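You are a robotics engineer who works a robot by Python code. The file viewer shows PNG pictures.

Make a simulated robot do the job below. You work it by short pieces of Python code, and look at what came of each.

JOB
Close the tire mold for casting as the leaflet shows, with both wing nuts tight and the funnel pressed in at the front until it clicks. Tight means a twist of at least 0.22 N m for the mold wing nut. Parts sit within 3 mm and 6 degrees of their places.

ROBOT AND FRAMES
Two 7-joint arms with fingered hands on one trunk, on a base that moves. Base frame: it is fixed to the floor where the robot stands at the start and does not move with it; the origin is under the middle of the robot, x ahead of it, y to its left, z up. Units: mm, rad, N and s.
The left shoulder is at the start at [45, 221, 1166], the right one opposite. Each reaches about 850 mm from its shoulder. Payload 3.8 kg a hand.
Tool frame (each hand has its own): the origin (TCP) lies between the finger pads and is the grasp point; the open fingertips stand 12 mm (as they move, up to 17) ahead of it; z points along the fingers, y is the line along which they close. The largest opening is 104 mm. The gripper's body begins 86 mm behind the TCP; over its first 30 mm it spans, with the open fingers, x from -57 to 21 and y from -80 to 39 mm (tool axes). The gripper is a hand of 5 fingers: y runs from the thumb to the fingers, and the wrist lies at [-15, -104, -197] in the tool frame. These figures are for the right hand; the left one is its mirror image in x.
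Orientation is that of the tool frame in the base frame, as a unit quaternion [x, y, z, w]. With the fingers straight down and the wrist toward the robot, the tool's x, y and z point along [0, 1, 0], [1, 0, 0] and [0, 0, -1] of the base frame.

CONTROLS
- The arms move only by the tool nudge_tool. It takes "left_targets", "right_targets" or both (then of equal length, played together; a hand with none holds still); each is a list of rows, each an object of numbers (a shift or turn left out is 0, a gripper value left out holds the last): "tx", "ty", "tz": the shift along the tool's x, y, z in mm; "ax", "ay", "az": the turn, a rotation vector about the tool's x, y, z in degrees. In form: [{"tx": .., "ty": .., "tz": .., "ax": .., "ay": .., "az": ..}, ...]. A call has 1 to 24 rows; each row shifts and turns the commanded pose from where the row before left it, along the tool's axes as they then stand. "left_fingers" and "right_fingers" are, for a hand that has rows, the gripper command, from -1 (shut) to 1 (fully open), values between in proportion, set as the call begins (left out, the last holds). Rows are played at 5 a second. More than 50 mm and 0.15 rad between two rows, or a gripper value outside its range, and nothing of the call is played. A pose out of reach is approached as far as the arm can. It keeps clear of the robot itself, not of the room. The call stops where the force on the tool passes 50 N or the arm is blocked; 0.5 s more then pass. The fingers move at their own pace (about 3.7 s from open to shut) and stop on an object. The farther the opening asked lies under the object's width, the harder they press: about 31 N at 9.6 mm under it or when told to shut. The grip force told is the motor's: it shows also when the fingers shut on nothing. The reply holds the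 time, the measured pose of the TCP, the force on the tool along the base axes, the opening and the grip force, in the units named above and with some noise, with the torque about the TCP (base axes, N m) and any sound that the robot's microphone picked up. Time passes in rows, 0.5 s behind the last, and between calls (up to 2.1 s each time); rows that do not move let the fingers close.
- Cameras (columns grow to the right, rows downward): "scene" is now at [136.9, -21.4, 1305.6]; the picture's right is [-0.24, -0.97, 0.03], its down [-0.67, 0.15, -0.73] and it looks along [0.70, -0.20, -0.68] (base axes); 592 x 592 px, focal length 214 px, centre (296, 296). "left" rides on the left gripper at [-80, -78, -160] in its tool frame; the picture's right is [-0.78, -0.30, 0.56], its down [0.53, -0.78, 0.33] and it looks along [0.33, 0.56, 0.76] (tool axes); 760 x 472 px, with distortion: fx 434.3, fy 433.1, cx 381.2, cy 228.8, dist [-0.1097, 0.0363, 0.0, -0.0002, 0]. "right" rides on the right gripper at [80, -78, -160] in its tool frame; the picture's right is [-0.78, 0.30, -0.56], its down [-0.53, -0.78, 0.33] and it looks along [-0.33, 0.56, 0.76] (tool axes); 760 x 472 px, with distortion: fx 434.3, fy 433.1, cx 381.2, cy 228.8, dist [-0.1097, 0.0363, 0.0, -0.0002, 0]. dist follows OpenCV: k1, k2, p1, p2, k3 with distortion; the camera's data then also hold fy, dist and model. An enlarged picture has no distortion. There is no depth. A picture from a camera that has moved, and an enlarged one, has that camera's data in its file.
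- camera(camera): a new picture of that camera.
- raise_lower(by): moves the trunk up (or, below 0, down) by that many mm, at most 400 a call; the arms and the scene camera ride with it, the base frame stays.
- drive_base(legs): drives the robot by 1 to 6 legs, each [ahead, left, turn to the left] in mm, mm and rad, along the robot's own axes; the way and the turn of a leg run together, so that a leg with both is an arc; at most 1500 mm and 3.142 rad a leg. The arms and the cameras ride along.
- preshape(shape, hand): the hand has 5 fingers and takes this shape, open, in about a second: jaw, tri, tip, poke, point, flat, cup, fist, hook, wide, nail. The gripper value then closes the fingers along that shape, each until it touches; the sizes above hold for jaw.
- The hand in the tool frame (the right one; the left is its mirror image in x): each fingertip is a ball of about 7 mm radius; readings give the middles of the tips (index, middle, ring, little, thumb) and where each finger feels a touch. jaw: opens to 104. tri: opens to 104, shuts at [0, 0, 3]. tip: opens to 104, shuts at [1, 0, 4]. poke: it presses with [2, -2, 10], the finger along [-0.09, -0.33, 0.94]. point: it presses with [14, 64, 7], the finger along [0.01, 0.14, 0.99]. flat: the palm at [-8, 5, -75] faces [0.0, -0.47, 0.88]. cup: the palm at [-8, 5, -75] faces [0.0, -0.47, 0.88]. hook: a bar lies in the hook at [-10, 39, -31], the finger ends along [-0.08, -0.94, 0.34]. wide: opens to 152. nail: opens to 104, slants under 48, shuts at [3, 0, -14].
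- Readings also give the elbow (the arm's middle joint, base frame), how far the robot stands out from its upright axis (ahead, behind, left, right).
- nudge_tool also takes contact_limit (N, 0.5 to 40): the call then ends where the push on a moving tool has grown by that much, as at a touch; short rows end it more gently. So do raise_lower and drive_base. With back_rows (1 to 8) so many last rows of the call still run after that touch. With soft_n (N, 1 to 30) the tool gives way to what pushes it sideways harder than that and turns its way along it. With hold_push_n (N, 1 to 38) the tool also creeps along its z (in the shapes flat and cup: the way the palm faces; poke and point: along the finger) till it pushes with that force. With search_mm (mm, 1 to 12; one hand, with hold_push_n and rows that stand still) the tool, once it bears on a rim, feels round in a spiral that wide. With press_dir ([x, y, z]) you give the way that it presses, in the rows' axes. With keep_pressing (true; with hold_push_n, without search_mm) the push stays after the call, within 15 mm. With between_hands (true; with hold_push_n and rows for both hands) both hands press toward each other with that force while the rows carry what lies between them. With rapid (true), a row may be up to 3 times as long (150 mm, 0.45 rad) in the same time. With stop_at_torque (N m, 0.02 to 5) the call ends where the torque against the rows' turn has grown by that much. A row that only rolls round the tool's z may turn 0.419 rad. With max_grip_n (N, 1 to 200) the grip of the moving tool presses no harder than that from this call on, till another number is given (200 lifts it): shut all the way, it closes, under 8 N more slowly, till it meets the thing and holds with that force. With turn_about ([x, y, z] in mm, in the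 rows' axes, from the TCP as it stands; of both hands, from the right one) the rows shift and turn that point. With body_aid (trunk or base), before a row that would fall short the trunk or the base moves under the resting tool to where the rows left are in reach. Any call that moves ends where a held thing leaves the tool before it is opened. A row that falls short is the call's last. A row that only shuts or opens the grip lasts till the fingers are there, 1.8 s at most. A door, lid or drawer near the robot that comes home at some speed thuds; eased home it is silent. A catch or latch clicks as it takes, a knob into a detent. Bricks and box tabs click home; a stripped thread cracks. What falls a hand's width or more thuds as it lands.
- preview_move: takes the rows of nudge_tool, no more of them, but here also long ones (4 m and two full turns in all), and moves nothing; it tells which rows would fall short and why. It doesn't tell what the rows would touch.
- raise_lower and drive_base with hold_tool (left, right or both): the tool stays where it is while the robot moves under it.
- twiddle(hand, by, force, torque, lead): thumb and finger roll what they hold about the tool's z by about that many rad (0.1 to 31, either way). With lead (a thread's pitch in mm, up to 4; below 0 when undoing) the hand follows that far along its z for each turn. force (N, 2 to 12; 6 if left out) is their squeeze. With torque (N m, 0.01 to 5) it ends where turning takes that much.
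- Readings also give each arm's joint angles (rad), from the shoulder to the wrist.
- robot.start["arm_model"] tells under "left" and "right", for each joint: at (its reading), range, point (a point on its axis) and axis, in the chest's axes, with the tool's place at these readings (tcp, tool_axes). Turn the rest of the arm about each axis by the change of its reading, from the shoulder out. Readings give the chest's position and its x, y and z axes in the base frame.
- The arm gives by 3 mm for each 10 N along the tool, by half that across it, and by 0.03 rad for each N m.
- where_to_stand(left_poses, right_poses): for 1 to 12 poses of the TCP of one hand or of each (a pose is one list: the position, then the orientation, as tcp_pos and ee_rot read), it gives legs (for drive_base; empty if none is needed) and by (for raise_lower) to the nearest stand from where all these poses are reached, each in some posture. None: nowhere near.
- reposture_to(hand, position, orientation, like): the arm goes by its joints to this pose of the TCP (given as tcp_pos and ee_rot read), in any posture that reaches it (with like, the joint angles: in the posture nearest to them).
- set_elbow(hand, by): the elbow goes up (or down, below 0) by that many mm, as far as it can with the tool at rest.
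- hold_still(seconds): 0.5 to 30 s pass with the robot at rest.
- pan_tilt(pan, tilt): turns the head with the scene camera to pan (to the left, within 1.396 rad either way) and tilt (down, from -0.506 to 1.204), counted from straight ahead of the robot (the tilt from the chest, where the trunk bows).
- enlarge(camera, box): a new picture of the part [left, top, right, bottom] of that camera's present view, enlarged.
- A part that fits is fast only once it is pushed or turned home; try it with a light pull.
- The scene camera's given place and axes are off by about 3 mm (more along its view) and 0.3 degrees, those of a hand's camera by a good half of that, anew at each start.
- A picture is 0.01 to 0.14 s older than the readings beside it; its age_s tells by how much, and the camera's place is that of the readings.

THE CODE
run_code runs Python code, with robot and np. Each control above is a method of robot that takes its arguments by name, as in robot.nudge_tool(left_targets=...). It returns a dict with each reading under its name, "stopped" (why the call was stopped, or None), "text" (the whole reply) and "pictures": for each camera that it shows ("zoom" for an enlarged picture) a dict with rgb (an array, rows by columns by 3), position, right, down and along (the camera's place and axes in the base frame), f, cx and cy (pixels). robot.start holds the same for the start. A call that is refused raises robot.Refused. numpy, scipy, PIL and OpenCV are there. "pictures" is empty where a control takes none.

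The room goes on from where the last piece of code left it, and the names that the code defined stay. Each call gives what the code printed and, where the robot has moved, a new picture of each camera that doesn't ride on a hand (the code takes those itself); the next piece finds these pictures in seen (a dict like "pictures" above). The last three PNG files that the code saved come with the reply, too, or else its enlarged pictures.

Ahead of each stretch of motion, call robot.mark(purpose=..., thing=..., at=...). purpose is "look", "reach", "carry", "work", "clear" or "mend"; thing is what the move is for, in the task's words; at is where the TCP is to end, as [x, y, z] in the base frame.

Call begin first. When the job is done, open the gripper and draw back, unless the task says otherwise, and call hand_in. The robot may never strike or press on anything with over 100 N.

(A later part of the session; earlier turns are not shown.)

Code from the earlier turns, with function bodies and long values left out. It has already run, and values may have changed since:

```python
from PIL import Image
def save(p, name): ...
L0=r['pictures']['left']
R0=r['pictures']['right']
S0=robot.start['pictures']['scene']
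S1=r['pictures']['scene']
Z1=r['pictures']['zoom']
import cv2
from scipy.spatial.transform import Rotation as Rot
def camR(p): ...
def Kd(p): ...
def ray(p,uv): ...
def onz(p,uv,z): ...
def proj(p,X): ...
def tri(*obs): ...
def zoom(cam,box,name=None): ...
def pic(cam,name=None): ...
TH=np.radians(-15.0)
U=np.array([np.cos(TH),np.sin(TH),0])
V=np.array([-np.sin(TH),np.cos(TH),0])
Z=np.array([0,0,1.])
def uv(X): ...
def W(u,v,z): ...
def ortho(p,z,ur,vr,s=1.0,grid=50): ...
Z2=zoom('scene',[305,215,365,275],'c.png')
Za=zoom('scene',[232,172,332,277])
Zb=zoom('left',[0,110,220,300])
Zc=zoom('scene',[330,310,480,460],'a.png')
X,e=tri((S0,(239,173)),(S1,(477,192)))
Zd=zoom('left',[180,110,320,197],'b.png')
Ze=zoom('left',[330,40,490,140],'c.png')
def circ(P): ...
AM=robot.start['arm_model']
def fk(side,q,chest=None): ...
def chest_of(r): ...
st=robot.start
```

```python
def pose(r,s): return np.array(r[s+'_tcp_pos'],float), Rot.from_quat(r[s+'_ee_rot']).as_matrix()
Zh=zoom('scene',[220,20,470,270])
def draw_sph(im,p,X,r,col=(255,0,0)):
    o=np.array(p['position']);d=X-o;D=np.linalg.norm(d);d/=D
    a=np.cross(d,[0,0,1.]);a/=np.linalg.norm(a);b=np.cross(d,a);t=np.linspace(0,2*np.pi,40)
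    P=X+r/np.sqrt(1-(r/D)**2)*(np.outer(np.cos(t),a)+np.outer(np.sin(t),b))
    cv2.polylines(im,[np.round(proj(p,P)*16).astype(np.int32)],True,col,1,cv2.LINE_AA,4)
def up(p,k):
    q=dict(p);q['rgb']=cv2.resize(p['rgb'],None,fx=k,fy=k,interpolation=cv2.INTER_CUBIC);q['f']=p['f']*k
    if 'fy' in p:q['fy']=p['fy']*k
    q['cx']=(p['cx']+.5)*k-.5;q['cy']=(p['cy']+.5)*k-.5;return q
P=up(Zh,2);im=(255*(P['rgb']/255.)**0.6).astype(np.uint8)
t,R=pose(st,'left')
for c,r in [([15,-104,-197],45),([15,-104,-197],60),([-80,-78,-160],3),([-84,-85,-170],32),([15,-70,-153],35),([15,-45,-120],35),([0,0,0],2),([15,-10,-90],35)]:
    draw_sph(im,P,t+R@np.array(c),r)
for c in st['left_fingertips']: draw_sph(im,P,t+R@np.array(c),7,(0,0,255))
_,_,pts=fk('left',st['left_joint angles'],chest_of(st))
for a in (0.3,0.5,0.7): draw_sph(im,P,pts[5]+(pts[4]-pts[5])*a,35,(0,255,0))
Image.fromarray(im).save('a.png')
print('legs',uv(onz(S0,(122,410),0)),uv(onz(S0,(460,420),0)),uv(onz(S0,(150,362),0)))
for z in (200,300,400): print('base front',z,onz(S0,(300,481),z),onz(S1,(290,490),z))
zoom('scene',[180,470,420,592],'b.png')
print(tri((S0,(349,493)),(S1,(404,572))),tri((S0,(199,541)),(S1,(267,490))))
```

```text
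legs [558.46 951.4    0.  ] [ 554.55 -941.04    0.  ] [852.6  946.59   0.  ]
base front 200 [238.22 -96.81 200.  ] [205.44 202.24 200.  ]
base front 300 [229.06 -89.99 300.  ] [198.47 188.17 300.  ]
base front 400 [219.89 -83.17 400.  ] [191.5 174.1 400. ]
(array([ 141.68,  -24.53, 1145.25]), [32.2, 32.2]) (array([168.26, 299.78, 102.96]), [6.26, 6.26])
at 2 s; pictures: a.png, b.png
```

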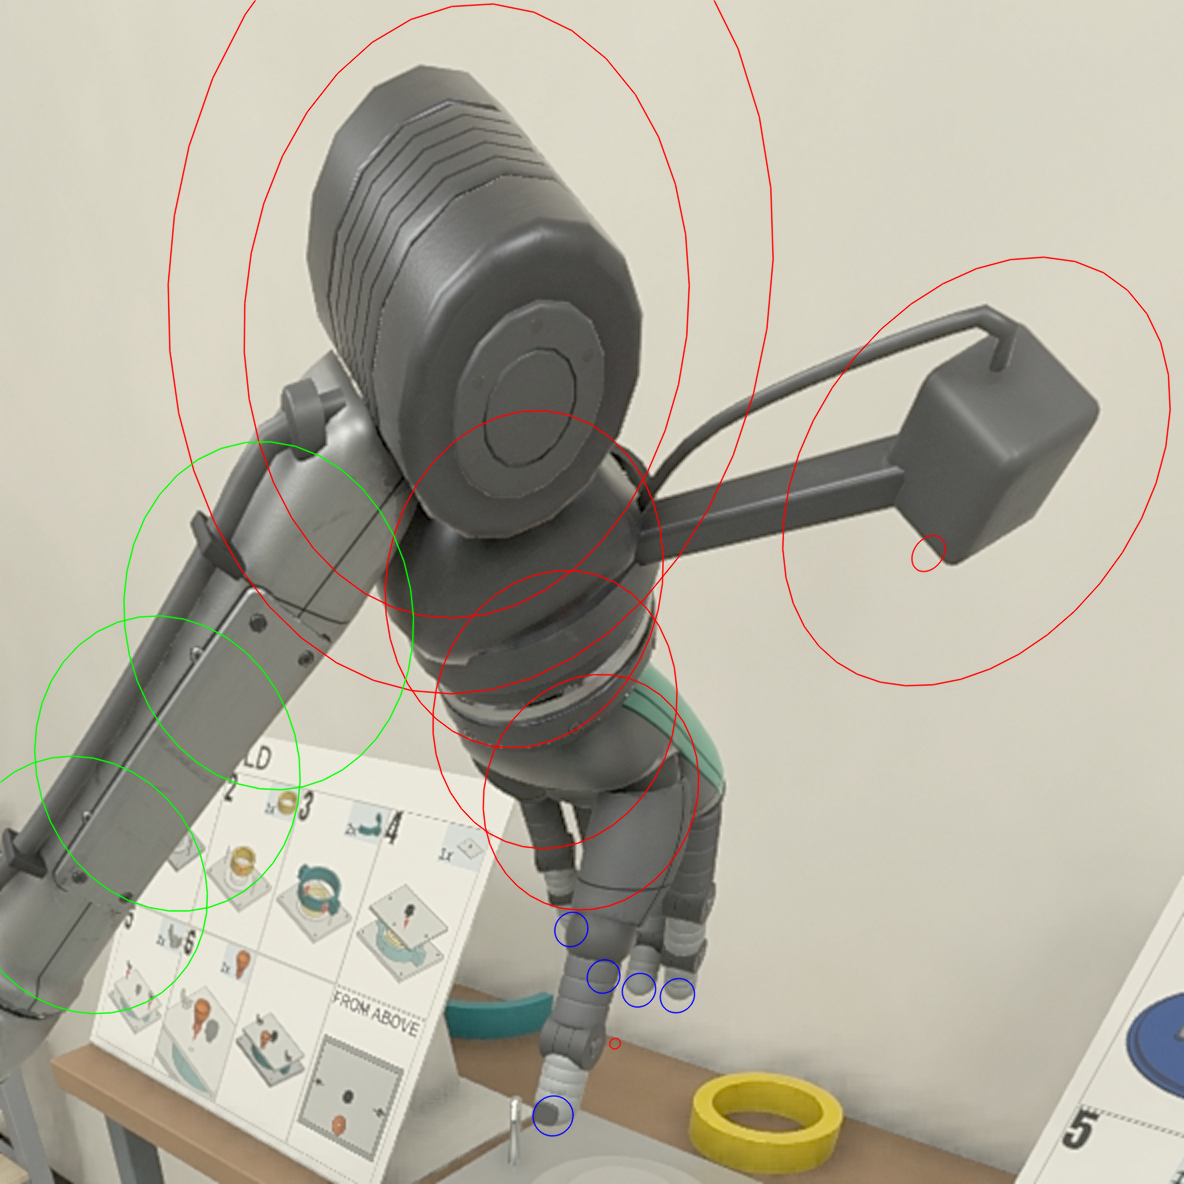

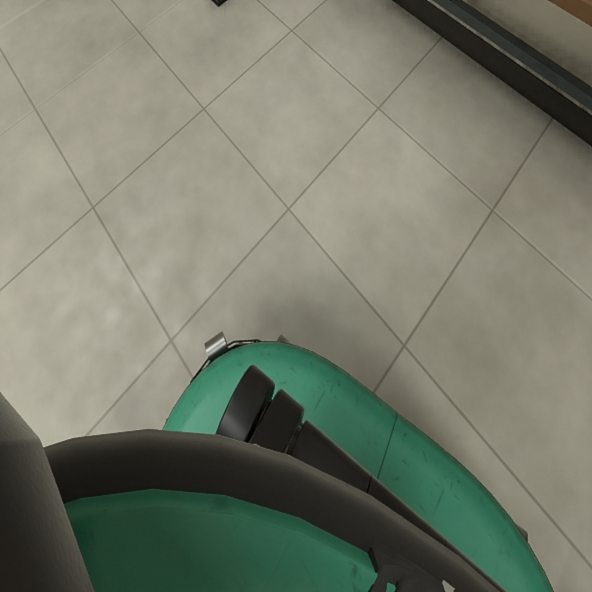

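```python
def onplane(p,px,n,d):
    o,v=ray(p,px); return o+v*(d-o@n)/(v@n)
print('strut',uv(onplane(Z2,(85,185),V,633)),uv(onplane(Z2,(119,335),V,633)))
T2W=np.stack([U,V,Z],1)
def Rtool(yaw,ty=0,tx=0):
    # yaw: direction of tool y in table frame (deg); ty, tx: tilts about tool y / x
    a=np.radians(yaw);y=np.array([np.cos(a),np.sin(a),0]);z=np.array([0,0,-1.]);x=np.cross(y,z)
    return T2W@np.stack([x,y,z],1)@Rot.from_euler('y',ty,degrees=True).as_matrix()@Rot.from_euler('x',tx,degrees=True).as_matrix()
def chest_at(u,v,head,z=1170.6,pitch=0.1207):
    Rz=Rot.from_euler('z',TH+np.radians(head)).as_matrix()
    return W(u,v,z)+Rz@np.array([4,-1.5,0]),Rz@Rot.from_euler('y',pitch).as_matrix()
def _rod(a,th):
    K=np.array([[0,-a[2],a[1]],[a[2],0,-a[0]],[-a[1],a[0],0]]);return np.eye(3)+np.sin(th)*K+(1-np.cos(th))*K@K
_AM={s:dict(ax=np.array(AM[s]['axis'])/np.linalg.norm(AM[s]['axis'],axis=1)[:,None],pt=np.array(AM[s]['point']),at=np.array(AM[s]['at']),rg=np.array(AM[s]['range']),tcp=np.array(AM[s]['tcp']),Rt=np.array(AM[s]['tool_axes']).T) for s in AM if s in('left','right')}
def fkj(side,q,chest):
    m=_AM[side];t,R=chest;t=t.copy();pts=np.zeros((7,3));axs=np.zeros((7,3))
    for i in range(7):
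        a=m['ax'][i];p=m['pt'][i];pts[i]=R@p+t;axs[i]=R@a
        Ri=_rod(a,q[i]-m['at'][i]);t=t+R@(p-Ri@p);R=R@Ri
    tcp=R@m['tcp']+t;Rt=R@m['Rt']
    J=np.vstack([np.cross(axs,tcp-pts).T/300,axs.T])
    return tcp,Rt,pts,J
def ik(side,p,R,chest,q0,n=60):
    q=np.array(q0,float);rg=_AM[side]['rg']
    for k in range(n):
        t,Rt,pts,J=fkj(side,q,chest)
        e=np.r_[(p-t)/300,Rot.from_matrix(R@Rt.T).as_rotvec()]
        if np.linalg.norm(e)<1e-3:break
        w=np.ones(7)
        for _ in range(2):
            Jw=J*w;dq=w*(Jw.T@np.linalg.solve(Jw@Jw.T+0.003*np.eye(6),e))
            hit=((q<=rg[:,0]+0.021)&(dq<0))|((q>=rg[:,1]-0.021)&(dq>0))
            if not hit.any():break
            w[hit]=0
        mx=np.abs(dq).max()
        if mx>0.3:dq*=0.3/mx
        q=np.clip(q+dq,rg[:,0]+0.02,rg[:,1]-0.02)
    return q,np.linalg.norm(e),pts
def segd(p,a,b):
    p=np.array(p);a=np.array(a,float);b=np.array(b,float);s=np.clip((p-a)@(b-a)/((b-a)@(b-a)),0,1);return np.linalg.norm(p-a-s*(b-a))
def obst(X):
    u,v,z=uv(X);d={'wall':903-u}
    for nm,u0,v0,v1 in (('leaf1',550,546,970),('leaf2',704,-224,195)):
        dv=max(v0-v,v-v1,0);d[nm]=np.hypot(segd((u,z),(u0,864),(u0+141,1132)),dv)
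        dv=max(v0+85-v,v-v1+85,0);d[nm+'s']=np.hypot(segd((u,z),(u0+182,864),(u0+95,1045)),dv)
    return d
HS=[('wrist',(-15,-104,-197),45),('fl',(-15,-70,-153),38),('fl2',(-15,-45,-120),40),('palm',(-17,-10,-95),42),('k1',(10,24,-75),14),('k4',(-45,22,-78),14),('cam',(86,-88,-174),26),('br',(45,-75,-160),14),('th',(0,-50,-70),22),('f1',(8,40,-30),11),('f4',(-46,40,-40),11)]
def clear(side,p,R,pts=None):
    out=[]
    m=np.array([1 if side=='right' else -1,1,1])
    S=[(n,p+R@(np.array(c)*m),r) for n,c,r in HS]
    if pts is not None:
        for a in np.linspace(0.1,1,8):S.append(('fore',pts[5]+(pts[4]-pts[5])*a,32))
        S.append(('elbow',pts[3],65));S.append(('e2',(pts[3]+pts[4])/2,45))
    for n,c,r in S:
        for k,d in obst(c).items():out.append((round(d-r),n,k))
    return sorted(out)[:3]
q0={s:np.array(st[s+'_joint angles']) for s in('left','right')}
qn={'left':np.array([0.9,1.2,-0.8,1.3,0,-0.8,0]),'right':np.array([0.6,1.5,0.7,1.3,1.8,-0.8,0.8])}
for zc in (1250,1320):
 for (bu,bv,bh) in [(250,450,0),(280,480,0),(300,450,0),(260,420,15),(280,380,15)]:
  ch=chest_at(bu,bv,bh,zc)
  for phi,ty in [(40,15),(45,10),(45,15),(50,10),(55,0)]:
    p=W(874.2-78*np.cos(np.radians(phi)),727.3-78*np.sin(np.radians(phi)),884);R=Rtool(phi,ty)
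    q,e,pts=ik('right',p,R,ch,qn['right'])
    print(zc,(bu,bv,bh),phi,ty,'err %.3f'%e,q,uv(pts[5]).round(),clear('right',p,R,pts))
```

```text
0.57  0.81 -0.85  0.05] [ 777.  560. 1071.] [(12, 'f4', 'wall'), (17, 'k4', 'wall'), (28, 'palm', 'wall')]
1250 (250, 450, 0) 45 10 err 0.001 [ 1.16 -0.37 -0.9   0.51  0.82 -0.85 -0.07] [ 780.  564. 1076.] [(8, 'f4', 'wall'), (13, 'k4', 'wall'), (26, 'palm', 'wall')]
1250 (250, 450, 0) 45 15 err 0.001 [ 1.21 -0.38 -0.96  0.4   1.04 -0.82 -0.16] [ 791.  552. 1071.] [(6, 'f4', 'wall'), (9, 'k4', 'wall'), (20, 'palm', 'wall')]
1250 (250, 450, 0) 50 10 err 0.005 [ 1.32 -0.38 -1.37  0.34  1.47 -0.75 -0.26] [ 793.  555. 1076.] [(2, 'f4', 'wall'), (6, 'k4', 'wall'), (18, 'palm', 'wall')]
1250 (250, 450, 0) 55 0 err 0.001 [ 1.24 -0.38 -1.1   0.44  0.99 -0.81 -0.26] [ 782.  569. 1081.] [(2, 'f4', 'wall'), (10, 'k4', 'wall'), (23, 'palm', 'wall')]
1250 (280, 480, 0) 40 15 err 0.000 [ 0.94 -0.16 -0.9   1.01  0.68 -0.99  0.19] [ 777.  560. 1071.] [(12, 'f4', 'wall'), (17, 'k4', 'wall'), (28, 'palm', 'wall')]
1250 (280, 480, 0) 45 10 err 0.000 [ 0.97 -0.17 -0.91  0.98  0.68 -1.01  0.08] [ 780.  564. 1076.] [(8, 'f4', 'wall'), (13, 'k4', 'wall'), (26, 'palm', 'wall')]
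1250 (280, 480, 0) 45 15 err 0.000 [ 0.97 -0.17 -0.88  0.94  0.78 -0.99  0.03] [ 792.  552. 1071.] [(6, 'f4', 'wall'), (9, 'k4', 'wall'), (20, 'palm', 'wall')]
1250 (280, 480, 0) 50 10 err 0.000 [ 1.   -0.18 -0.88  0.91  0.77 -1.01 -0.08] [ 794.  556. 1076.] [(2, 'f4', 'wall'), (6, 'k4', 'wall'), (18, 'palm', 'wall')]
1250 (280, 480, 0) 55 0 err 0.000 [ 0.99 -0.18 -0.92  0.95  0.65 -1.02 -0.13] [ 782.  569. 1081.] [(2, 'f4', 'wall'), (10, 'k4', 'wall'), (23, 'palm', 'wall')]
1250 (300, 450, 0) 40 15 err 0.000 [ 0.94 -0.21 -0.95  1.    0.64 -0.98  0.26] [ 777.  560. 1071.] [(12, 'f4', 'wall'), (17, 'k4', 'wall'), (28, 'palm', 'wall')]
1250 (300, 450, 0) 45 10 err 0.000 [ 0.97 -0.22 -0.96  0.97  0.64 -0.99  0.16] [ 780.  564. 1076.] [(8, 'f4', 'wall'), (13, 'k4', 'wall'), (26, 'palm', 'wall')]
1250 (300, 450, 0) 45 15 err 0.001 [ 0.96 -0.22 -0.92  0.94  0.73 -0.98  0.11] [ 791.  552. 1071.] [(6, 'f4', 'wall'), (9, 'k4', 'wall'), (20, 'palm', 'wall')]
1250 (300, 450, 0) 50 10 err 0.000 [ 0.99 -0.23 -0.93  0.91  0.73 -0.99 -0.  ] [ 795.  556. 1076.] [(2, 'f4', 'wall'), (6, 'k4', 'wall'), (18, 'palm', 'wall')]
1250 (300, 450, 0) 55 0 err 0.001 [ 0.99 -0.24 -0.97  0.94  0.61 -1.01 -0.06] [ 782.  569. 1081.] [(2, 'f4', 'wall'), (10, 'k4', 'wall'), (23, 'palm', 'wall')]
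1250 (260, 420, 15) 40 15 err 0.000 [ 0.95 -0.02 -0.81  1.04  0.61 -0.98  0.33] [ 777.  560. 1071.] [(12, 'f4', 'wall'), (17, 'k4', 'wall'), (28, 'palm', 'wall')]
1250 (260, 420, 15) 45 10 err 0.000 [ 0.97 -0.03 -0.82  1.01  0.62 -1.    0.22] [ 780.  564. 1076.] [(8, 'f4', 'wall'), (13, 'k4', 'wall'), (26, 'palm', 'wall')]
1250 (260, 420, 15) 45 15 err 0.000 [ 0.97 -0.02 -0.79  0.99  0.71 -0.98  0.17] [ 792.  552. 1071.] [(6, 'f4', 'wall'), (9, 'k4', 'wall'), (20, 'palm', 'wall')]
1250 (260, 420, 15) 50 10 err 0.000 [ 1.   -0.02 -0.81  0.96  0.71 -1.    0.07] [ 794.  556. 1076.] [(2, 'f4', 'wall'), (6, 'k4', 'wall'), (18, 'palm', 'wall')]
1250 (260, 420, 15) 55 0 err 0.000 [ 1.01 -0.03 -0.85  0.99  0.61 -1.01  0.01] [ 782.  569. 1081.] [(2, 'f4', 'wall'), (10, 'k4', 'wall'), (23, 'palm', 'wall')]
1250 (280, 380, 15) 40 15 err 0.000 [ 0.99 -0.11 -0.88  0.95  0.59 -0.95  0.4 ] [ 777.  560. 1071.] [(12, 'f4', 'wall'), (17, 'k4', 'wall'), (28, 'palm', 'wall')]
1250 (280, 380, 15) 45 10 err 0.000 [ 1.02 -0.12 -0.89  0.92  0.59 -0.96  0.29] [ 780.  564. 1076.] [(8, 'f4', 'wall'), (13, 'k4', 'wall'), (26, 'palm', 'wall')]
1250 (280, 380, 15) 45 15 err 0.000 [ 1.01 -0.11 -0.85  0.9   0.68 -0.94  0.24] [ 792.  552. 1071.] [(6, 'f4', 'wall'), (9, 'k4', 'wall'), (20, 'palm', 'wall')]
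1250 (280, 380, 15) 50 10 err 0.000 [ 1.03 -0.12 -0.86  0.87  0.68 -0.96  0.13] [ 794.  556. 1076.] [(2, 'f4', 'wall'), (6, 'k4', 'wall'), (18, 'palm', 'wall')]
1250 (280, 380, 15) 55 0 err 0.000 [ 1.05 -0.13 -0.9   0.88  0.57 -0.98  0.07] [ 782.  569. 1081.] [(2, 'f4', 'wall'), (10, 'k4', 'wall'), (23, 'palm', 'wall')]
1320 (250, 450, 0) 40 15 err 0.042 [ 1.22 -0.38 -1.57  0.32  1.57 -0.55 -0.06] [ 765.  552. 1073.] [(12, 'f4', 'wall'), (17, 'k4', 'wall'), (23, 'fore', 'leaf1')]
1320 (250, 450, 0) 45 10 err 0.050 [ 1.23 -0.38 -1.57  0.33  1.52 -0.57 -0.14] [ 766.  554. 1079.] [(8, 'f4', 'wall'), (13, 'k4', 'wall'), (21, 'fore', 'leaf1')]
1320 (250, 450, 0) 45 15 err 0.061 [ 1.23 -0.38 -1.57  0.28  1.71 -0.58 -0.27] [ 773.  542. 1075.] [(6, 'f4', 'wall'), (9, 'k4', 'wall'), (20, 'palm', 'wall')]
1320 (250, 450, 0) 50 10 err 0.069 [ 1.24 -0.38 -1.57  0.29  1.66 -0.59 -0.34] [ 774.  544. 1080.] [(2, 'f4', 'wall'), (6, 'k4', 'wall'), (18, 'palm', 'wall')]
1320 (250, 450, 0) 55 0 err 0.058 [ 1.24 -0.38 -1.57  0.34  1.45 -0.58 -0.31] [ 766.  558. 1084.] [(2, 'f4', 'wall'), (10, 'k4', 'wall'), (18, 'fore', 'leaf1')]
1320 (280, 480, 0) 40 15 err 0.000 [ 0.85 -0.27 -0.75  0.77  0.59 -0.84 -0.01] [ 777.  560. 1071.] [(12, 'f4', 'wall'), (17, 'k4', 'wall'), (28, 'palm', 'wall')]
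1320 (280, 480, 0) 45 10 err 0.000 [ 0.88 -0.28 -0.76  0.74  0.58 -0.86 -0.11] [ 780.  564. 1076.] [(8, 'f4', 'wall'), (13, 'k4', 'wall'), (26, 'palm', 'wall')]
1320 (280, 480, 0) 45 15 err 0.000 [ 0.9  -0.29 -0.72  0.67  0.7  -0.85 -0.19] [ 791.  552. 1071.] [(6, 'f4', 'wall'), (9, 'k4', 'wall'), (20, 'palm', 'wall')]
1320 (280, 480, 0) 50 10 err 0.000 [ 0.93 -0.3  -0.73  0.64  0.68 -0.86 -0.29] [ 794.  556. 1076.] [(2, 'f4', 'wall'), (6, 'k4', 'wall'), (18, 'palm', 'wall')]
1320 (280, 480, 0) 55 0 err 0.000 [ 0.91 -0.3  -0.77  0.71  0.54 -0.86 -0.32] [ 782.  569. 1081.] [(2, 'f4', 'wall'), (10, 'k4', 'wall'), (23, 'palm', 'wall')]
1320 (300, 450, 0) 40 15 err 0.000 [ 0.84 -0.32 -0.79  0.76  0.53 -0.83  0.07] [ 776.  560. 1071.] [(12, 'f4', 'wall'), (17, 'k4', 'wall'), (28, 'palm', 'wall')]
1320 (300, 450, 0) 45 10 err 0.001 [ 0.87 -0.33 -0.8   0.73  0.53 -0.84 -0.03] [ 780.  564. 1076.] [(8, 'f4', 'wall'), (13, 'k4', 'wall'), (26, 'palm', 'wall')]
1320 (300, 450, 0) 45 15 err 0.001 [ 0.89 -0.34 -0.76  0.67  0.64 -0.83 -0.11] [ 791.  552. 1071.] [(6, 'f4', 'wall'), (9, 'k4', 'wall'), (20, 'palm', 'wall')]
1320 (300, 450, 0) 50 10 err 0.001 [ 0.92 -0.35 -0.77  0.64  0.63 -0.84 -0.21] [ 794.  556. 1076.] [(2, 'f4', 'wall'), (6, 'k4', 'wall'), (18, 'palm', 'wall')]
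1320 (300, 450, 0) 55 0 err 0.000 [ 0.9  -0.35 -0.81  0.7   0.49 -0.85 -0.24] [ 782.  569. 1081.] [(2, 'f4', 'wall'), (10, 'k4', 'wall'), (23, 'palm', 'wall')]
1320 (260, 420, 15) 40 15 err 0.000 [ 0.87 -0.13 -0.67  0.81  0.53 -0.83  0.15] [ 777.  560. 1071.] [(12, 'f4', 'wall'), (17, 'k4', 'wall'), (28, 'palm', 'wall')]
1320 (260, 420, 15) 45 10 err 0.000 [ 0.9  -0.14 -0.69  0.78  0.52 -0.84  0.05] [ 780.  564. 1076.] [(8, 'f4', 'wall'), (13, 'k4', 'wall'), (26, 'palm', 'wall')]
1320 (260, 420, 15) 45 15 err 0.000 [ 0.91 -0.14 -0.64  0.74  0.63 -0.83 -0.03] [ 792.  552. 1071.] [(6, 'f4', 'wall'), (9, 'k4', 'wall'), (20, 'palm', 'wall')]
1320 (260, 420, 15) 50 10 err 0.000 [ 0.93 -0.15 -0.65  0.71  0.62 -0.85 -0.13] [ 794.  556. 1076.] [(2, 'f4', 'wall'), (6, 'k4', 'wall'), (18, 'palm', 'wall')]
1320 (260, 420, 15) 55 0 err 0.000 [ 0.93 -0.15 -0.71  0.76  0.5  -0.85 -0.15] [ 782.  569. 1081.] [(2, 'f4', 'wall'), (10, 'k4', 'wall'), (23, 'palm', 'wall')]
1320 (280, 380, 15) 40 15 err 0.000 [ 0.92 -0.23 -0.73  0.69  0.5  -0.77  0.23] [ 777.  560. 1071.] [(12, 'f4', 'wall'), (17, 'k4', 'wall'), (28, 'palm', 'wall')]
1320 (280, 380, 15) 45 10 err 0.000 [ 0.95 -0.24 -0.75  0.65  0.5  -0.79  0.12] [ 780.  564. 1076.] [(8, 'f4', 'wall'), (13, 'k4', 'wall'), (26, 'palm', 'wall')]
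1320 (280, 380, 15) 45 15 err 0.000 [ 0.96 -0.23 -0.7   0.62  0.61 -0.77  0.04] [ 792.  552. 1071.] [(6, 'f4', 'wall'), (9, 'k4', 'wall'), (20, 'palm', 'wall')]
1320 (280, 380, 15) 50 10 err 0.000 [ 0.99 -0.25 -0.71  0.57  0.61 -0.78 -0.06] [ 794.  556. 1076.] [(2, 'f4', 'wall'), (6, 'k4', 'wall'), (18, 'palm', 'wall')]
1320 (280, 380, 15) 55 0 err 0.000 [ 0.98 -0.26 -0.76  0.61  0.47 -0.79 -0.08] [ 782.  569. 1081.] [(2, 'f4', 'wall'), (10, 'k4', 'wall'), (23, 'palm', 'wall')]
at 2 s; pictures: none, as the robot has not moved
```

```python
print('strut',uv(onplane(Z2,(85,185),V,633)),uv(onplane(Z2,(119,335),V,633)))
for zc in (1200,1270):
 for (bu,bv,bh) in [(260,60,0),(290,40,0),(260,60,-15),(230,30,-15),(260,0,-15),(240,40,-25)]:
  ch=chest_at(bu,bv,bh,zc)
  for phi,ty in [(40,30),(45,25),(50,20),(55,15)]:
    p=W(874.2-78*np.cos(np.radians(phi)),727.3-78*np.sin(np.radians(phi)),884);R=Rtool(phi,ty)
    q,e,pts=ik('left',p,R,ch,q0['left'])
    print(zc,(bu,bv,bh),phi,ty,'%.3f'%e,q,uv(pts[3]).round(),clear('left',p,R,pts)[:2])
```

```text
strut [708.55 633.   942.37] [729.1  633.   866.61]
1200 (260, 60, 0) 40 30 0.000 [ 0.96  0.91 -0.71  1.03  0.3  -1.31  0.57] [ 464.  498. 1082.] [(-21, 'fore', 'leaf1'), (-7, 'fore', 'leaf1')]
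1200 (260, 60, 0) 45 25 0.000 [ 0.98  0.88 -0.68  0.99  0.32 -1.32  0.64] [ 470.  493. 1083.] [(-22, 'fore', 'leaf1'), (-5, 'fore', 'leaf1')]
1200 (260, 60, 0) 50 20 0.000 [ 1.    0.86 -0.65  0.96  0.34 -1.33  0.72] [ 475.  490. 1084.] [(-23, 'fore', 'leaf1'), (-6, 'fore', 'leaf1')]
1200 (260, 60, 0) 55 15 0.000 [ 1.    0.85 -0.62  0.94  0.35 -1.34  0.8 ] [ 478.  488. 1084.] [(-24, 'fore', 'leaf1'), (-7, 'cam', 'wall')]
1200 (290, 40, 0) 40 30 0.000 [ 0.84  1.   -0.62  1.14  0.34 -1.3   0.57] [ 464.  497. 1082.] [(-21, 'fore', 'leaf1'), (-7, 'fore', 'leaf1')]
1200 (290, 40, 0) 45 25 0.000 [ 0.86  0.98 -0.6   1.11  0.37 -1.32  0.64] [ 470.  493. 1082.] [(-23, 'fore', 'leaf1'), (-6, 'fore', 'leaf1')]
1200 (290, 40, 0) 50 20 0.000 [ 0.88  0.97 -0.58  1.08  0.39 -1.34  0.72] [ 475.  491. 1082.] [(-24, 'fore', 'leaf1'), (-7, 'fore', 'leaf1')]
1200 (290, 40, 0) 55 15 0.000 [ 0.88  0.95 -0.56  1.06  0.41 -1.34  0.81] [ 477.  489. 1081.] [(-24, 'fore', 'leaf1'), (-8, 'fore', 'leaf1')]
1200 (260, 60, -15) 40 30 0.000 [ 0.42  1.43 -0.54  1.28  0.66 -1.21  0.83] [ 472.  528. 1150.] [(-18, 'fore', 'leaf1'), (-18, 'fore', 'leaf1')]
1200 (260, 60, -15) 45 25 0.000 [ 0.42  1.41 -0.49  1.25  0.69 -1.23  0.88] [ 475.  526. 1144.] [(-21, 'fore', 'leaf1'), (-16, 'fore', 'leaf1')]
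1200 (260, 60, -15) 50 20 0.001 [ 0.43  1.39 -0.45  1.23  0.71 -1.25  0.95] [ 476.  524. 1140.] [(-22, 'fore', 'leaf1'), (-15, 'fore', 'leaf1')]
1200 (260, 60, -15) 55 15 0.000 [ 0.43  1.38 -0.44  1.21  0.74 -1.25  1.03] [ 477.  523. 1138.] [(-23, 'fore', 'leaf1'), (-14, 'fore', 'leaf1')]
1200 (230, 30, -15) 40 30 0.000 [ 0.59  1.21 -0.41  1.    0.47 -1.19  0.58] [ 471.  471. 1106.] [(-10, 'fore', 'leaf1'), (-6, 'fore', 'leaf1')]
1200 (230, 30, -15) 45 25 0.000 [ 0.62  1.18 -0.37  0.96  0.47 -1.22  0.62] [ 478.  466. 1102.] [(-11, 'fore', 'leaf1'), (-4, 'fore', 'leaf1')]
1200 (230, 30, -15) 50 20 0.000 [ 0.65  1.16 -0.35  0.92  0.48 -1.23  0.69] [ 482.  462. 1100.] [(-12, 'fore', 'leaf1'), (-3, 'fore', 'leaf1')]
1200 (230, 30, -15) 55 15 0.001 [ 0.68  1.15 -0.34  0.9   0.5  -1.24  0.78] [ 485.  460. 1101.] [(-13, 'fore', 'leaf1'), (-7, 'cam', 'wall')]
1200 (260, 0, -15) 40 30 0.001 [ 0.52  1.39 -0.59  1.05  0.69 -1.08  0.67] [ 480.  463. 1142.] [(-7, 'fore', 'leaf1'), (-6, 'fore', 'leaf1')]
1200 (260, 0, -15) 45 25 0.000 [ 0.55  1.36 -0.55  1.01  0.71 -1.11  0.71] [ 485.  459. 1136.] [(-8, 'fore', 'leaf1'), (-7, 'fore', 'leaf1')]
1200 (260, 0, -15) 50 20 0.000 [ 0.58  1.34 -0.54  0.97  0.73 -1.13  0.77] [ 489.  457. 1134.] [(-10, 'fore', 'leaf1'), (-7, 'fore', 'leaf1')]
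1200 (260, 0, -15) 55 15 0.000 [ 0.6   1.33 -0.53  0.95  0.75 -1.13  0.84] [ 491.  455. 1132.] [(-12, 'fore', 'leaf1'), (-7, 'cam', 'wall')]
1200 (240, 40, -25) 40 30 0.000 [ 0.6   1.7  -1.09  1.21  0.97 -0.95  0.94] [ 502.  483. 1212.] [(-15, 'fore', 'leaf1'), (-9, 'fore', 'leaf1')]
1200 (240, 40, -25) 45 25 0.000 [ 0.61  1.69 -1.06  1.17  1.03 -0.96  0.98] [ 504.  483. 1209.] [(-16, 'fore', 'leaf1'), (-12, 'fore', 'leaf1')]
1200 (240, 40, -25) 50 20 0.001 [ 0.62  1.68 -1.05  1.15  1.09 -0.97  1.04] [ 505.  482. 1208.] [(-16, 'fore', 'leaf1'), (-14, 'fore', 'leaf1')]
1200 (240, 40, -25) 55 15 0.000 [ 0.64  1.67 -1.05  1.13  1.13 -0.97  1.11] [ 506.  482. 1207.] [(-17, 'fore', 'leaf1'), (-15, 'fore', 'leaf1')]
1270 (260, 60, 0) 40 30 0.000 [ 0.93  0.81 -0.74  0.85  0.24 -1.15  0.63] [ 475.  477. 1132.] [(-10, 'fore', 'leaf1'), (-9, 'fore', 'leaf1')]
1270 (260, 60, 0) 45 25 0.000 [ 0.95  0.79 -0.71  0.81  0.27 -1.16  0.7 ] [ 481.  473. 1134.] [(-12, 'fore', 'leaf1'), (-8, 'fore', 'leaf1')]
1270 (260, 60, 0) 50 20 0.000 [ 0.97  0.77 -0.68  0.78  0.3  -1.17  0.77] [ 485.  470. 1135.] [(-14, 'fore', 'leaf1'), (-8, 'fore', 'leaf1')]
1270 (260, 60, 0) 55 15 0.000 [ 0.97  0.76 -0.66  0.76  0.31 -1.17  0.85] [ 488.  468. 1136.] [(-15, 'fore', 'leaf1'), (-8, 'fore', 'leaf1')]
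1270 (290, 40, 0) 40 30 0.001 [ 0.8   0.91 -0.67  0.98  0.28 -1.16  0.64] [ 474.  479. 1130.] [(-11, 'fore', 'leaf1'), (-9, 'fore', 'leaf1')]
1270 (290, 40, 0) 45 25 0.001 [ 0.82  0.89 -0.64  0.95  0.31 -1.18  0.7 ] [ 479.  476. 1130.] [(-13, 'fore', 'leaf1'), (-8, 'fore', 'leaf1')]
1270 (290, 40, 0) 50 20 0.001 [ 0.84  0.88 -0.61  0.93  0.33 -1.19  0.77] [ 483.  473. 1131.] [(-15, 'fore', 'leaf1'), (-8, 'fore', 'leaf1')]
1270 (290, 40, 0) 55 15 0.000 [ 0.85  0.86 -0.58  0.91  0.35 -1.19  0.85] [ 486.  471. 1131.] [(-17, 'fore', 'leaf1'), (-8, 'fore', 'leaf1')]
1270 (260, 60, -15) 40 30 0.000 [ 0.39  1.25 -0.51  1.14  0.51 -1.13  0.84] [ 481.  511. 1172.] [(-19, 'fore', 'leaf1'), (-16, 'fore', 'leaf1')]
1270 (260, 60, -15) 45 25 0.000 [ 0.41  1.24 -0.48  1.11  0.55 -1.15  0.89] [ 483.  508. 1169.] [(-19, 'fore', 'leaf1'), (-17, 'fore', 'leaf1')]
1270 (260, 60, -15) 50 20 0.000 [ 0.42  1.22 -0.45  1.09  0.58 -1.16  0.96] [ 485.  507. 1167.] [(-20, 'fore', 'leaf1'), (-16, 'fore', 'leaf1')]
1270 (260, 60, -15) 55 15 0.000 [ 0.43  1.22 -0.44  1.08  0.61 -1.16  1.04] [ 486.  506. 1167.] [(-20, 'fore', 'leaf1'), (-16, 'fore', 'leaf1')]
1270 (230, 30, -15) 40 30 0.000 [ 0.62  1.08 -0.46  0.81  0.38 -1.05  0.61] [ 486.  448. 1146.] [(-2, 'fore', 'leaf1'), (0, 'fore', 'leaf1')]
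1270 (230, 30, -15) 45 25 0.001 [ 0.66  1.06 -0.45  0.77  0.4  -1.07  0.66] [ 492.  444. 1147.] [(-2, 'fore', 'leaf1'), (-1, 'fore', 'leaf1')]
1270 (230, 30, -15) 50 20 0.000 [ 0.7   1.05 -0.44  0.73  0.43 -1.07  0.73] [ 497.  441. 1148.] [(-2, 'fore', 'leaf1'), (-2, 'fore', 'leaf1')]
1270 (230, 30, -15) 55 15 0.000 [ 0.72  1.04 -0.43  0.71  0.46 -1.07  0.81] [ 500.  439. 1150.] [(-7, 'cam', 'wall'), (-4, 'fore', 'leaf1')]
1270 (260, 0, -15) 40 30 0.000 [ 0.53  1.22 -0.59  0.87  0.56 -0.98  0.68] [ 495.  442. 1169.] [(-2, 'fore', 'leaf1'), (3, 'fore', 'leaf1')]
1270 (260, 0, -15) 45 25 0.000 [ 0.57  1.2  -0.57  0.83  0.59 -0.99  0.72] [ 500.  439. 1168.] [(-2, 'fore', 'leaf1'), (1, 'fore', 'leaf1')]
1270 (260, 0, -15) 50 20 0.001 [ 0.6   1.19 -0.57  0.8   0.64 -1.    0.78] [ 504.  436. 1168.] [(-3, 'fore', 'leaf1'), (-1, 'fore', 'leaf1')]
1270 (260, 0, -15) 55 15 0.000 [ 0.63  1.18 -0.58  0.77  0.67 -1.    0.85] [ 507.  435. 1168.] [(-7, 'cam', 'wall'), (-4, 'fore', 'leaf1')]
1270 (240, 40, -25) 40 30 0.000 [ 0.52  1.53 -1.07  1.05  0.89 -0.87  1.01] [ 520.  473. 1237.] [(-12, 'fore', 'leaf1'), (-7, 'fore', 'leaf1')]
1270 (240, 40, -25) 45 25 0.000 [ 0.53  1.53 -1.05  1.02  0.96 -0.88  1.04] [ 521.  472. 1236.] [(-13, 'fore', 'leaf1'), (-9, 'fore', 'leaf1')]
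1270 (240, 40, -25) 50 20 0.000 [ 0.54  1.52 -1.05  1.    1.02 -0.88  1.09] [ 522.  471. 1235.] [(-13, 'fore', 'leaf1'), (-10, 'fore', 'leaf1')]
1270 (240, 40, -25) 55 15 0.000 [ 0.56  1.52 -1.05  0.98  1.07 -0.87  1.16] [ 523.  471. 1235.] [(-13, 'fore', 'leaf1'), (-11, 'fore', 'leaf1')]
at 2 s; pictures: none, as the robot has not moved
```

```python
def obst(X):
    u,v,z=uv(X);d={'wall':903-u}
    for nm,u0,v0,v1 in (('leaf1',550,546,970),('leaf2',704,-224,195)):
        dv=max(v0-v,v-v1,0);d[nm]=np.hypot(segd((u,z),(u0,864),(u0+141,1132)),dv)
        dv=max(v0+85-v,v-v1+85,0);d[nm+'s']=np.hypot(segd((u,z),(u0+180,864),(u0+119,1095)),dv)
    return d
from scipy.spatial.transform import Slerp
def simpath(side,ch,q,poses,verbose=True):
    p0,R0,_,_=fkj(side,q,ch)
    for nm,p,R in poses:
        sl=Slerp([0,1],Rot.from_matrix([R0,R]));worst=(999,);we=0
        for a in np.linspace(0,1,9)[1:]:
            pp=p0+(p-p0)*a;RR=sl(a).as_matrix()
            q,e,pts=ik(side,pp,RR,ch,q);we=max(we,e);worst=min(worst,clear(side,pp,RR,pts)[0])
        if verbose:print('  ',nm,'%.3f'%we,q,'elbow',uv(pts[3]).round(),worst,clear(side,pp,RR,pts)[:3])
        p0,R0=p,R
    return q
def gB(phi,z=884): return W(874.2-78*np.cos(np.radians(phi)),727.3-78*np.sin(np.radians(phi)),z)
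for (bu,bv,bh) in [(255,430,17),(245,420,22)]:
  for phi,ty in [(38,18)]:
    print((bu,bv,bh),phi,ty)
    ch=chest_at(bu,bv,bh,1250)
    pB=W(645+78*np.sin(np.radians(phi)),403-78*np.cos(np.radians(phi)),897)
    simpath('right',ch,q0['right'],[('ring up',W(790,388,1000),Rtool(50)),('ring',W(815,388,885),Rtool(50)),('boss',W(645,403,900),Rtool(50)),('preB',W(800,480,950),Rtool(phi,ty)),('Bup',gB(phi,920),Rtool(phi,ty)),('B',gB(phi),Rtool(phi,ty)),('postB',W(800,450,960),Rtool(phi,ty)),('place up',pB+70*Z,Rtool(phi+90,ty)),('place',pB,Rtool(phi+90,ty)),('up',W(680,300,1000),Rtool(80,0)),('A',W(648,38,885),Rtool(0)),('Aplace',W(645,496,900),Rtool(90))])
    t,R,_,_=fkj('left',q0['left'],ch)
    Lp=dict(L0);Rc=pose(st,'left')[1].T@camR(L0);Lp['position']=t+R@np.array([-80,-78,-160]);Lp['right'],Lp['down'],Lp['along']=(R@Rc).T
    print(proj(Lp,[gB(a,896) for a in (90,40,0,-40,-90)]))
```

```text
(255, 430, 17) 38 18
   ring up 0.001 [-0.66  2.24  0.47  2.02  1.54 -0.4   0.45] elbow [ 573.   64. 1363.] (41, 'f4', 'wall') [(41, 'f4', 'wall'), (50, 'k4', 'wall'), (64, 'palm', 'wall')]
   ring 0.000 [-1.07  2.33  0.56  1.79  1.15 -0.22  0.73] elbow [ 618.   98. 1302.] (16, 'f4', 'wall') [(16, 'f4', 'wall'), (25, 'k4', 'wall'), (39, 'palm', 'wall')]
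   boss 0.000 [-1.13  2.05  0.66  2.39  0.47 -0.68  1.24] elbow [ 578.   33. 1270.] (37, 'f4', 'wall') [(111, 'k1', 'leaf1'), (117, 'f1', 'leaf1'), (122, 'palm', 'leaf1')]
   preB 0.001 [-0.99  2.46  0.62  1.78  1.62 -0.2   0.79] elbow [ 625.  133. 1331.] (26, 'f4', 'wall') [(26, 'f4', 'wall'), (30, 'k4', 'wall'), (41, 'palm', 'wall')]
   Bup 0.425 [-1.13  2.55  0.9   1.78  1.08 -0.32  1.36] elbow [ 641.  164. 1308.] (3, 'cam', 'leaf1') [(13, 'f4', 'wall'), (14, 'cam', 'leaf1'), (18, 'k4', 'wall')]
   B 0.485 [-1.13  2.55  0.84  1.8   0.93 -0.28  1.51] elbow [ 641.  163. 1306.] (13, 'f4', 'wall') [(13, 'f4', 'wall'), (18, 'k4', 'wall'), (24, 'cam', 'leaf1s')]
   postB 0.392 [-1.01  2.29  0.71  1.83  1.64 -0.3   0.63] elbow [ 610.   90. 1313.] (10, 'cam', 'leaf1') [(26, 'f4', 'wall'), (30, 'k4', 'wall'), (41, 'palm', 'wall')]
   place up 0.001 [-1.13  2.27  0.86  1.62  2.51 -1.3  -1.48] elbow [ 614.   88. 1292.] (37, 'f4', 'wall') [(42, 'wrist', 'wall'), (66, 'fore', 'wall'), (70, 'fore', 'leaf2')]
   place 0.001 [-1.13  2.47  0.57  1.52  2.75 -1.13 -1.73] elbow [ 635.  136. 1296.] (42, 'wrist', 'wall') [(42, 'wrist', 'wall'), (57, 'fore', 'leaf2'), (59, 'fore', 'leaf2')]
   up 0.000 [-0.04  2.12 -0.22  2.26  2.52 -0.46 -1.08] elbow [ 485.    4. 1386.] (40, 'wrist', 'leaf2') [(106, 'fl2', 'leaf2'), (106, 'palm', 'leaf2'), (115, 'th', 'leaf2')]
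   A 0.000 [ 0.44  2.15 -1.39  2.26  2.76  0.33 -0.84] elbow [ 402.  -31. 1375.] (25, 'f4', 'leaf2') [(27, 'f1', 'leaf2'), (32, 'f4', 'leaf2'), (59, 'k1', 'leaf2')]
   Aplace 0.074 [-0.98  2.55  0.51  2.07  2.84 -0.04 -1.26] elbow [ 630.  153. 1337.] (19, 'f4', 'leaf2') [(21, 'k1', 'leaf1'), (29, 'palm', 'leaf1'), (36, 'f1', 'leaf1')]
[[584.8  174.34]
 [573.13 228.89]
 [531.94 256.15]
 [487.63 252.82]
 [459.62 215.4 ]]
(245, 420, 22) 38 18
   ring up 0.000 [-0.58  2.14  0.39  2.04  1.48 -0.43  0.48] elbow [ 578.   55. 1355.] (41, 'f4', 'wall') [(41, 'f4', 'wall'), (50, 'k4', 'wall'), (64, 'palm', 'wall')]
   ring 0.000 [-1.03  2.22  0.53  1.82  1.09 -0.25  0.77] elbow [ 622.   92. 1299.] (16, 'f4', 'wall') [(16, 'f4', 'wall'), (25, 'k4', 'wall'), (39, 'palm', 'wall')]
   boss 0.001 [-1.13  1.93  0.65  2.41  0.47 -0.71  1.21] elbow [ 581.   27. 1260.] (37, 'f4', 'wall') [(111, 'k1', 'leaf1'), (117, 'f1', 'leaf1'), (122, 'palm', 'leaf1')]
   preB 0.001 [-1.01  2.31  0.67  1.81  1.48 -0.28  0.86] elbow [ 630.  116. 1314.] (26, 'f4', 'wall') [(26, 'f4', 'wall'), (30, 'k4', 'wall'), (41, 'palm', 'wall')]
   Bup 0.349 [-1.13  2.55  0.86  1.72  1.1  -0.32  1.38] elbow [ 653.  188. 1307.] (3, 'cam', 'leaf1') [(13, 'f4', 'wall'), (14, 'cam', 'leaf1'), (18, 'k4', 'wall')]
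   B 0.411 [-1.13  2.55  0.8   1.74  0.94 -0.28  1.54] elbow [ 653.  187. 1305.] (13, 'f4', 'wall') [(13, 'f4', 'wall'), (18, 'k4', 'wall'), (24, 'cam', 'leaf1s')]
   postB 0.319 [-0.9   2.25  0.57  1.86  1.63 -0.26  0.68] elbow [ 617.   95. 1326.] (10, 'cam', 'leaf1') [(26, 'f4', 'wall'), (30, 'k4', 'wall'), (41, 'palm', 'wall')]
   place up 0.000 [-1.13  2.15  0.87  1.65  2.46 -1.31 -1.44] elbow [ 618.   80. 1284.] (37, 'f4', 'wall') [(42, 'wrist', 'wall'), (66, 'fore', 'wall'), (68, 'fore', 'leaf2')]
   place 0.001 [-1.13  2.33  0.59  1.56  2.67 -1.13 -1.68] elbow [ 639.  124. 1289.] (42, 'wrist', 'wall') [(42, 'wrist', 'wall'), (54, 'fore', 'leaf2'), (57, 'fore', 'leaf2')]
   up 0.001 [ 0.25  2.   -0.48  2.28  2.28 -0.53 -0.89] elbow [ 481.  -17. 1357.] (40, 'wrist', 'leaf2') [(106, 'fl2', 'leaf2'), (106, 'palm', 'leaf2'), (115, 'th', 'leaf2')]
   A 0.001 [ 0.47  2.19 -1.49  2.27  2.61  0.37 -0.67] elbow [ 420.  -24. 1384.] (25, 'f4', 'leaf2') [(27, 'f1', 'leaf2'), (32, 'f4', 'leaf2'), (59, 'k1', 'leaf2')]
   Aplace 0.037 [-0.92  2.55  0.44  2.09  2.84 -0.   -1.2 ] elbow [ 638.  173. 1348.] (19, 'f4', 'leaf2') [(21, 'k1', 'leaf1'), (29, 'palm', 'leaf1'), (36, 'f1', 'leaf1')]
[[619.48 139.97]
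 [603.75 193.31]
 [559.72 218.49]
 [514.63 213.61]
 [488.25 175.99]]
at 2 s; pictures: none, as the robot has not moved
```

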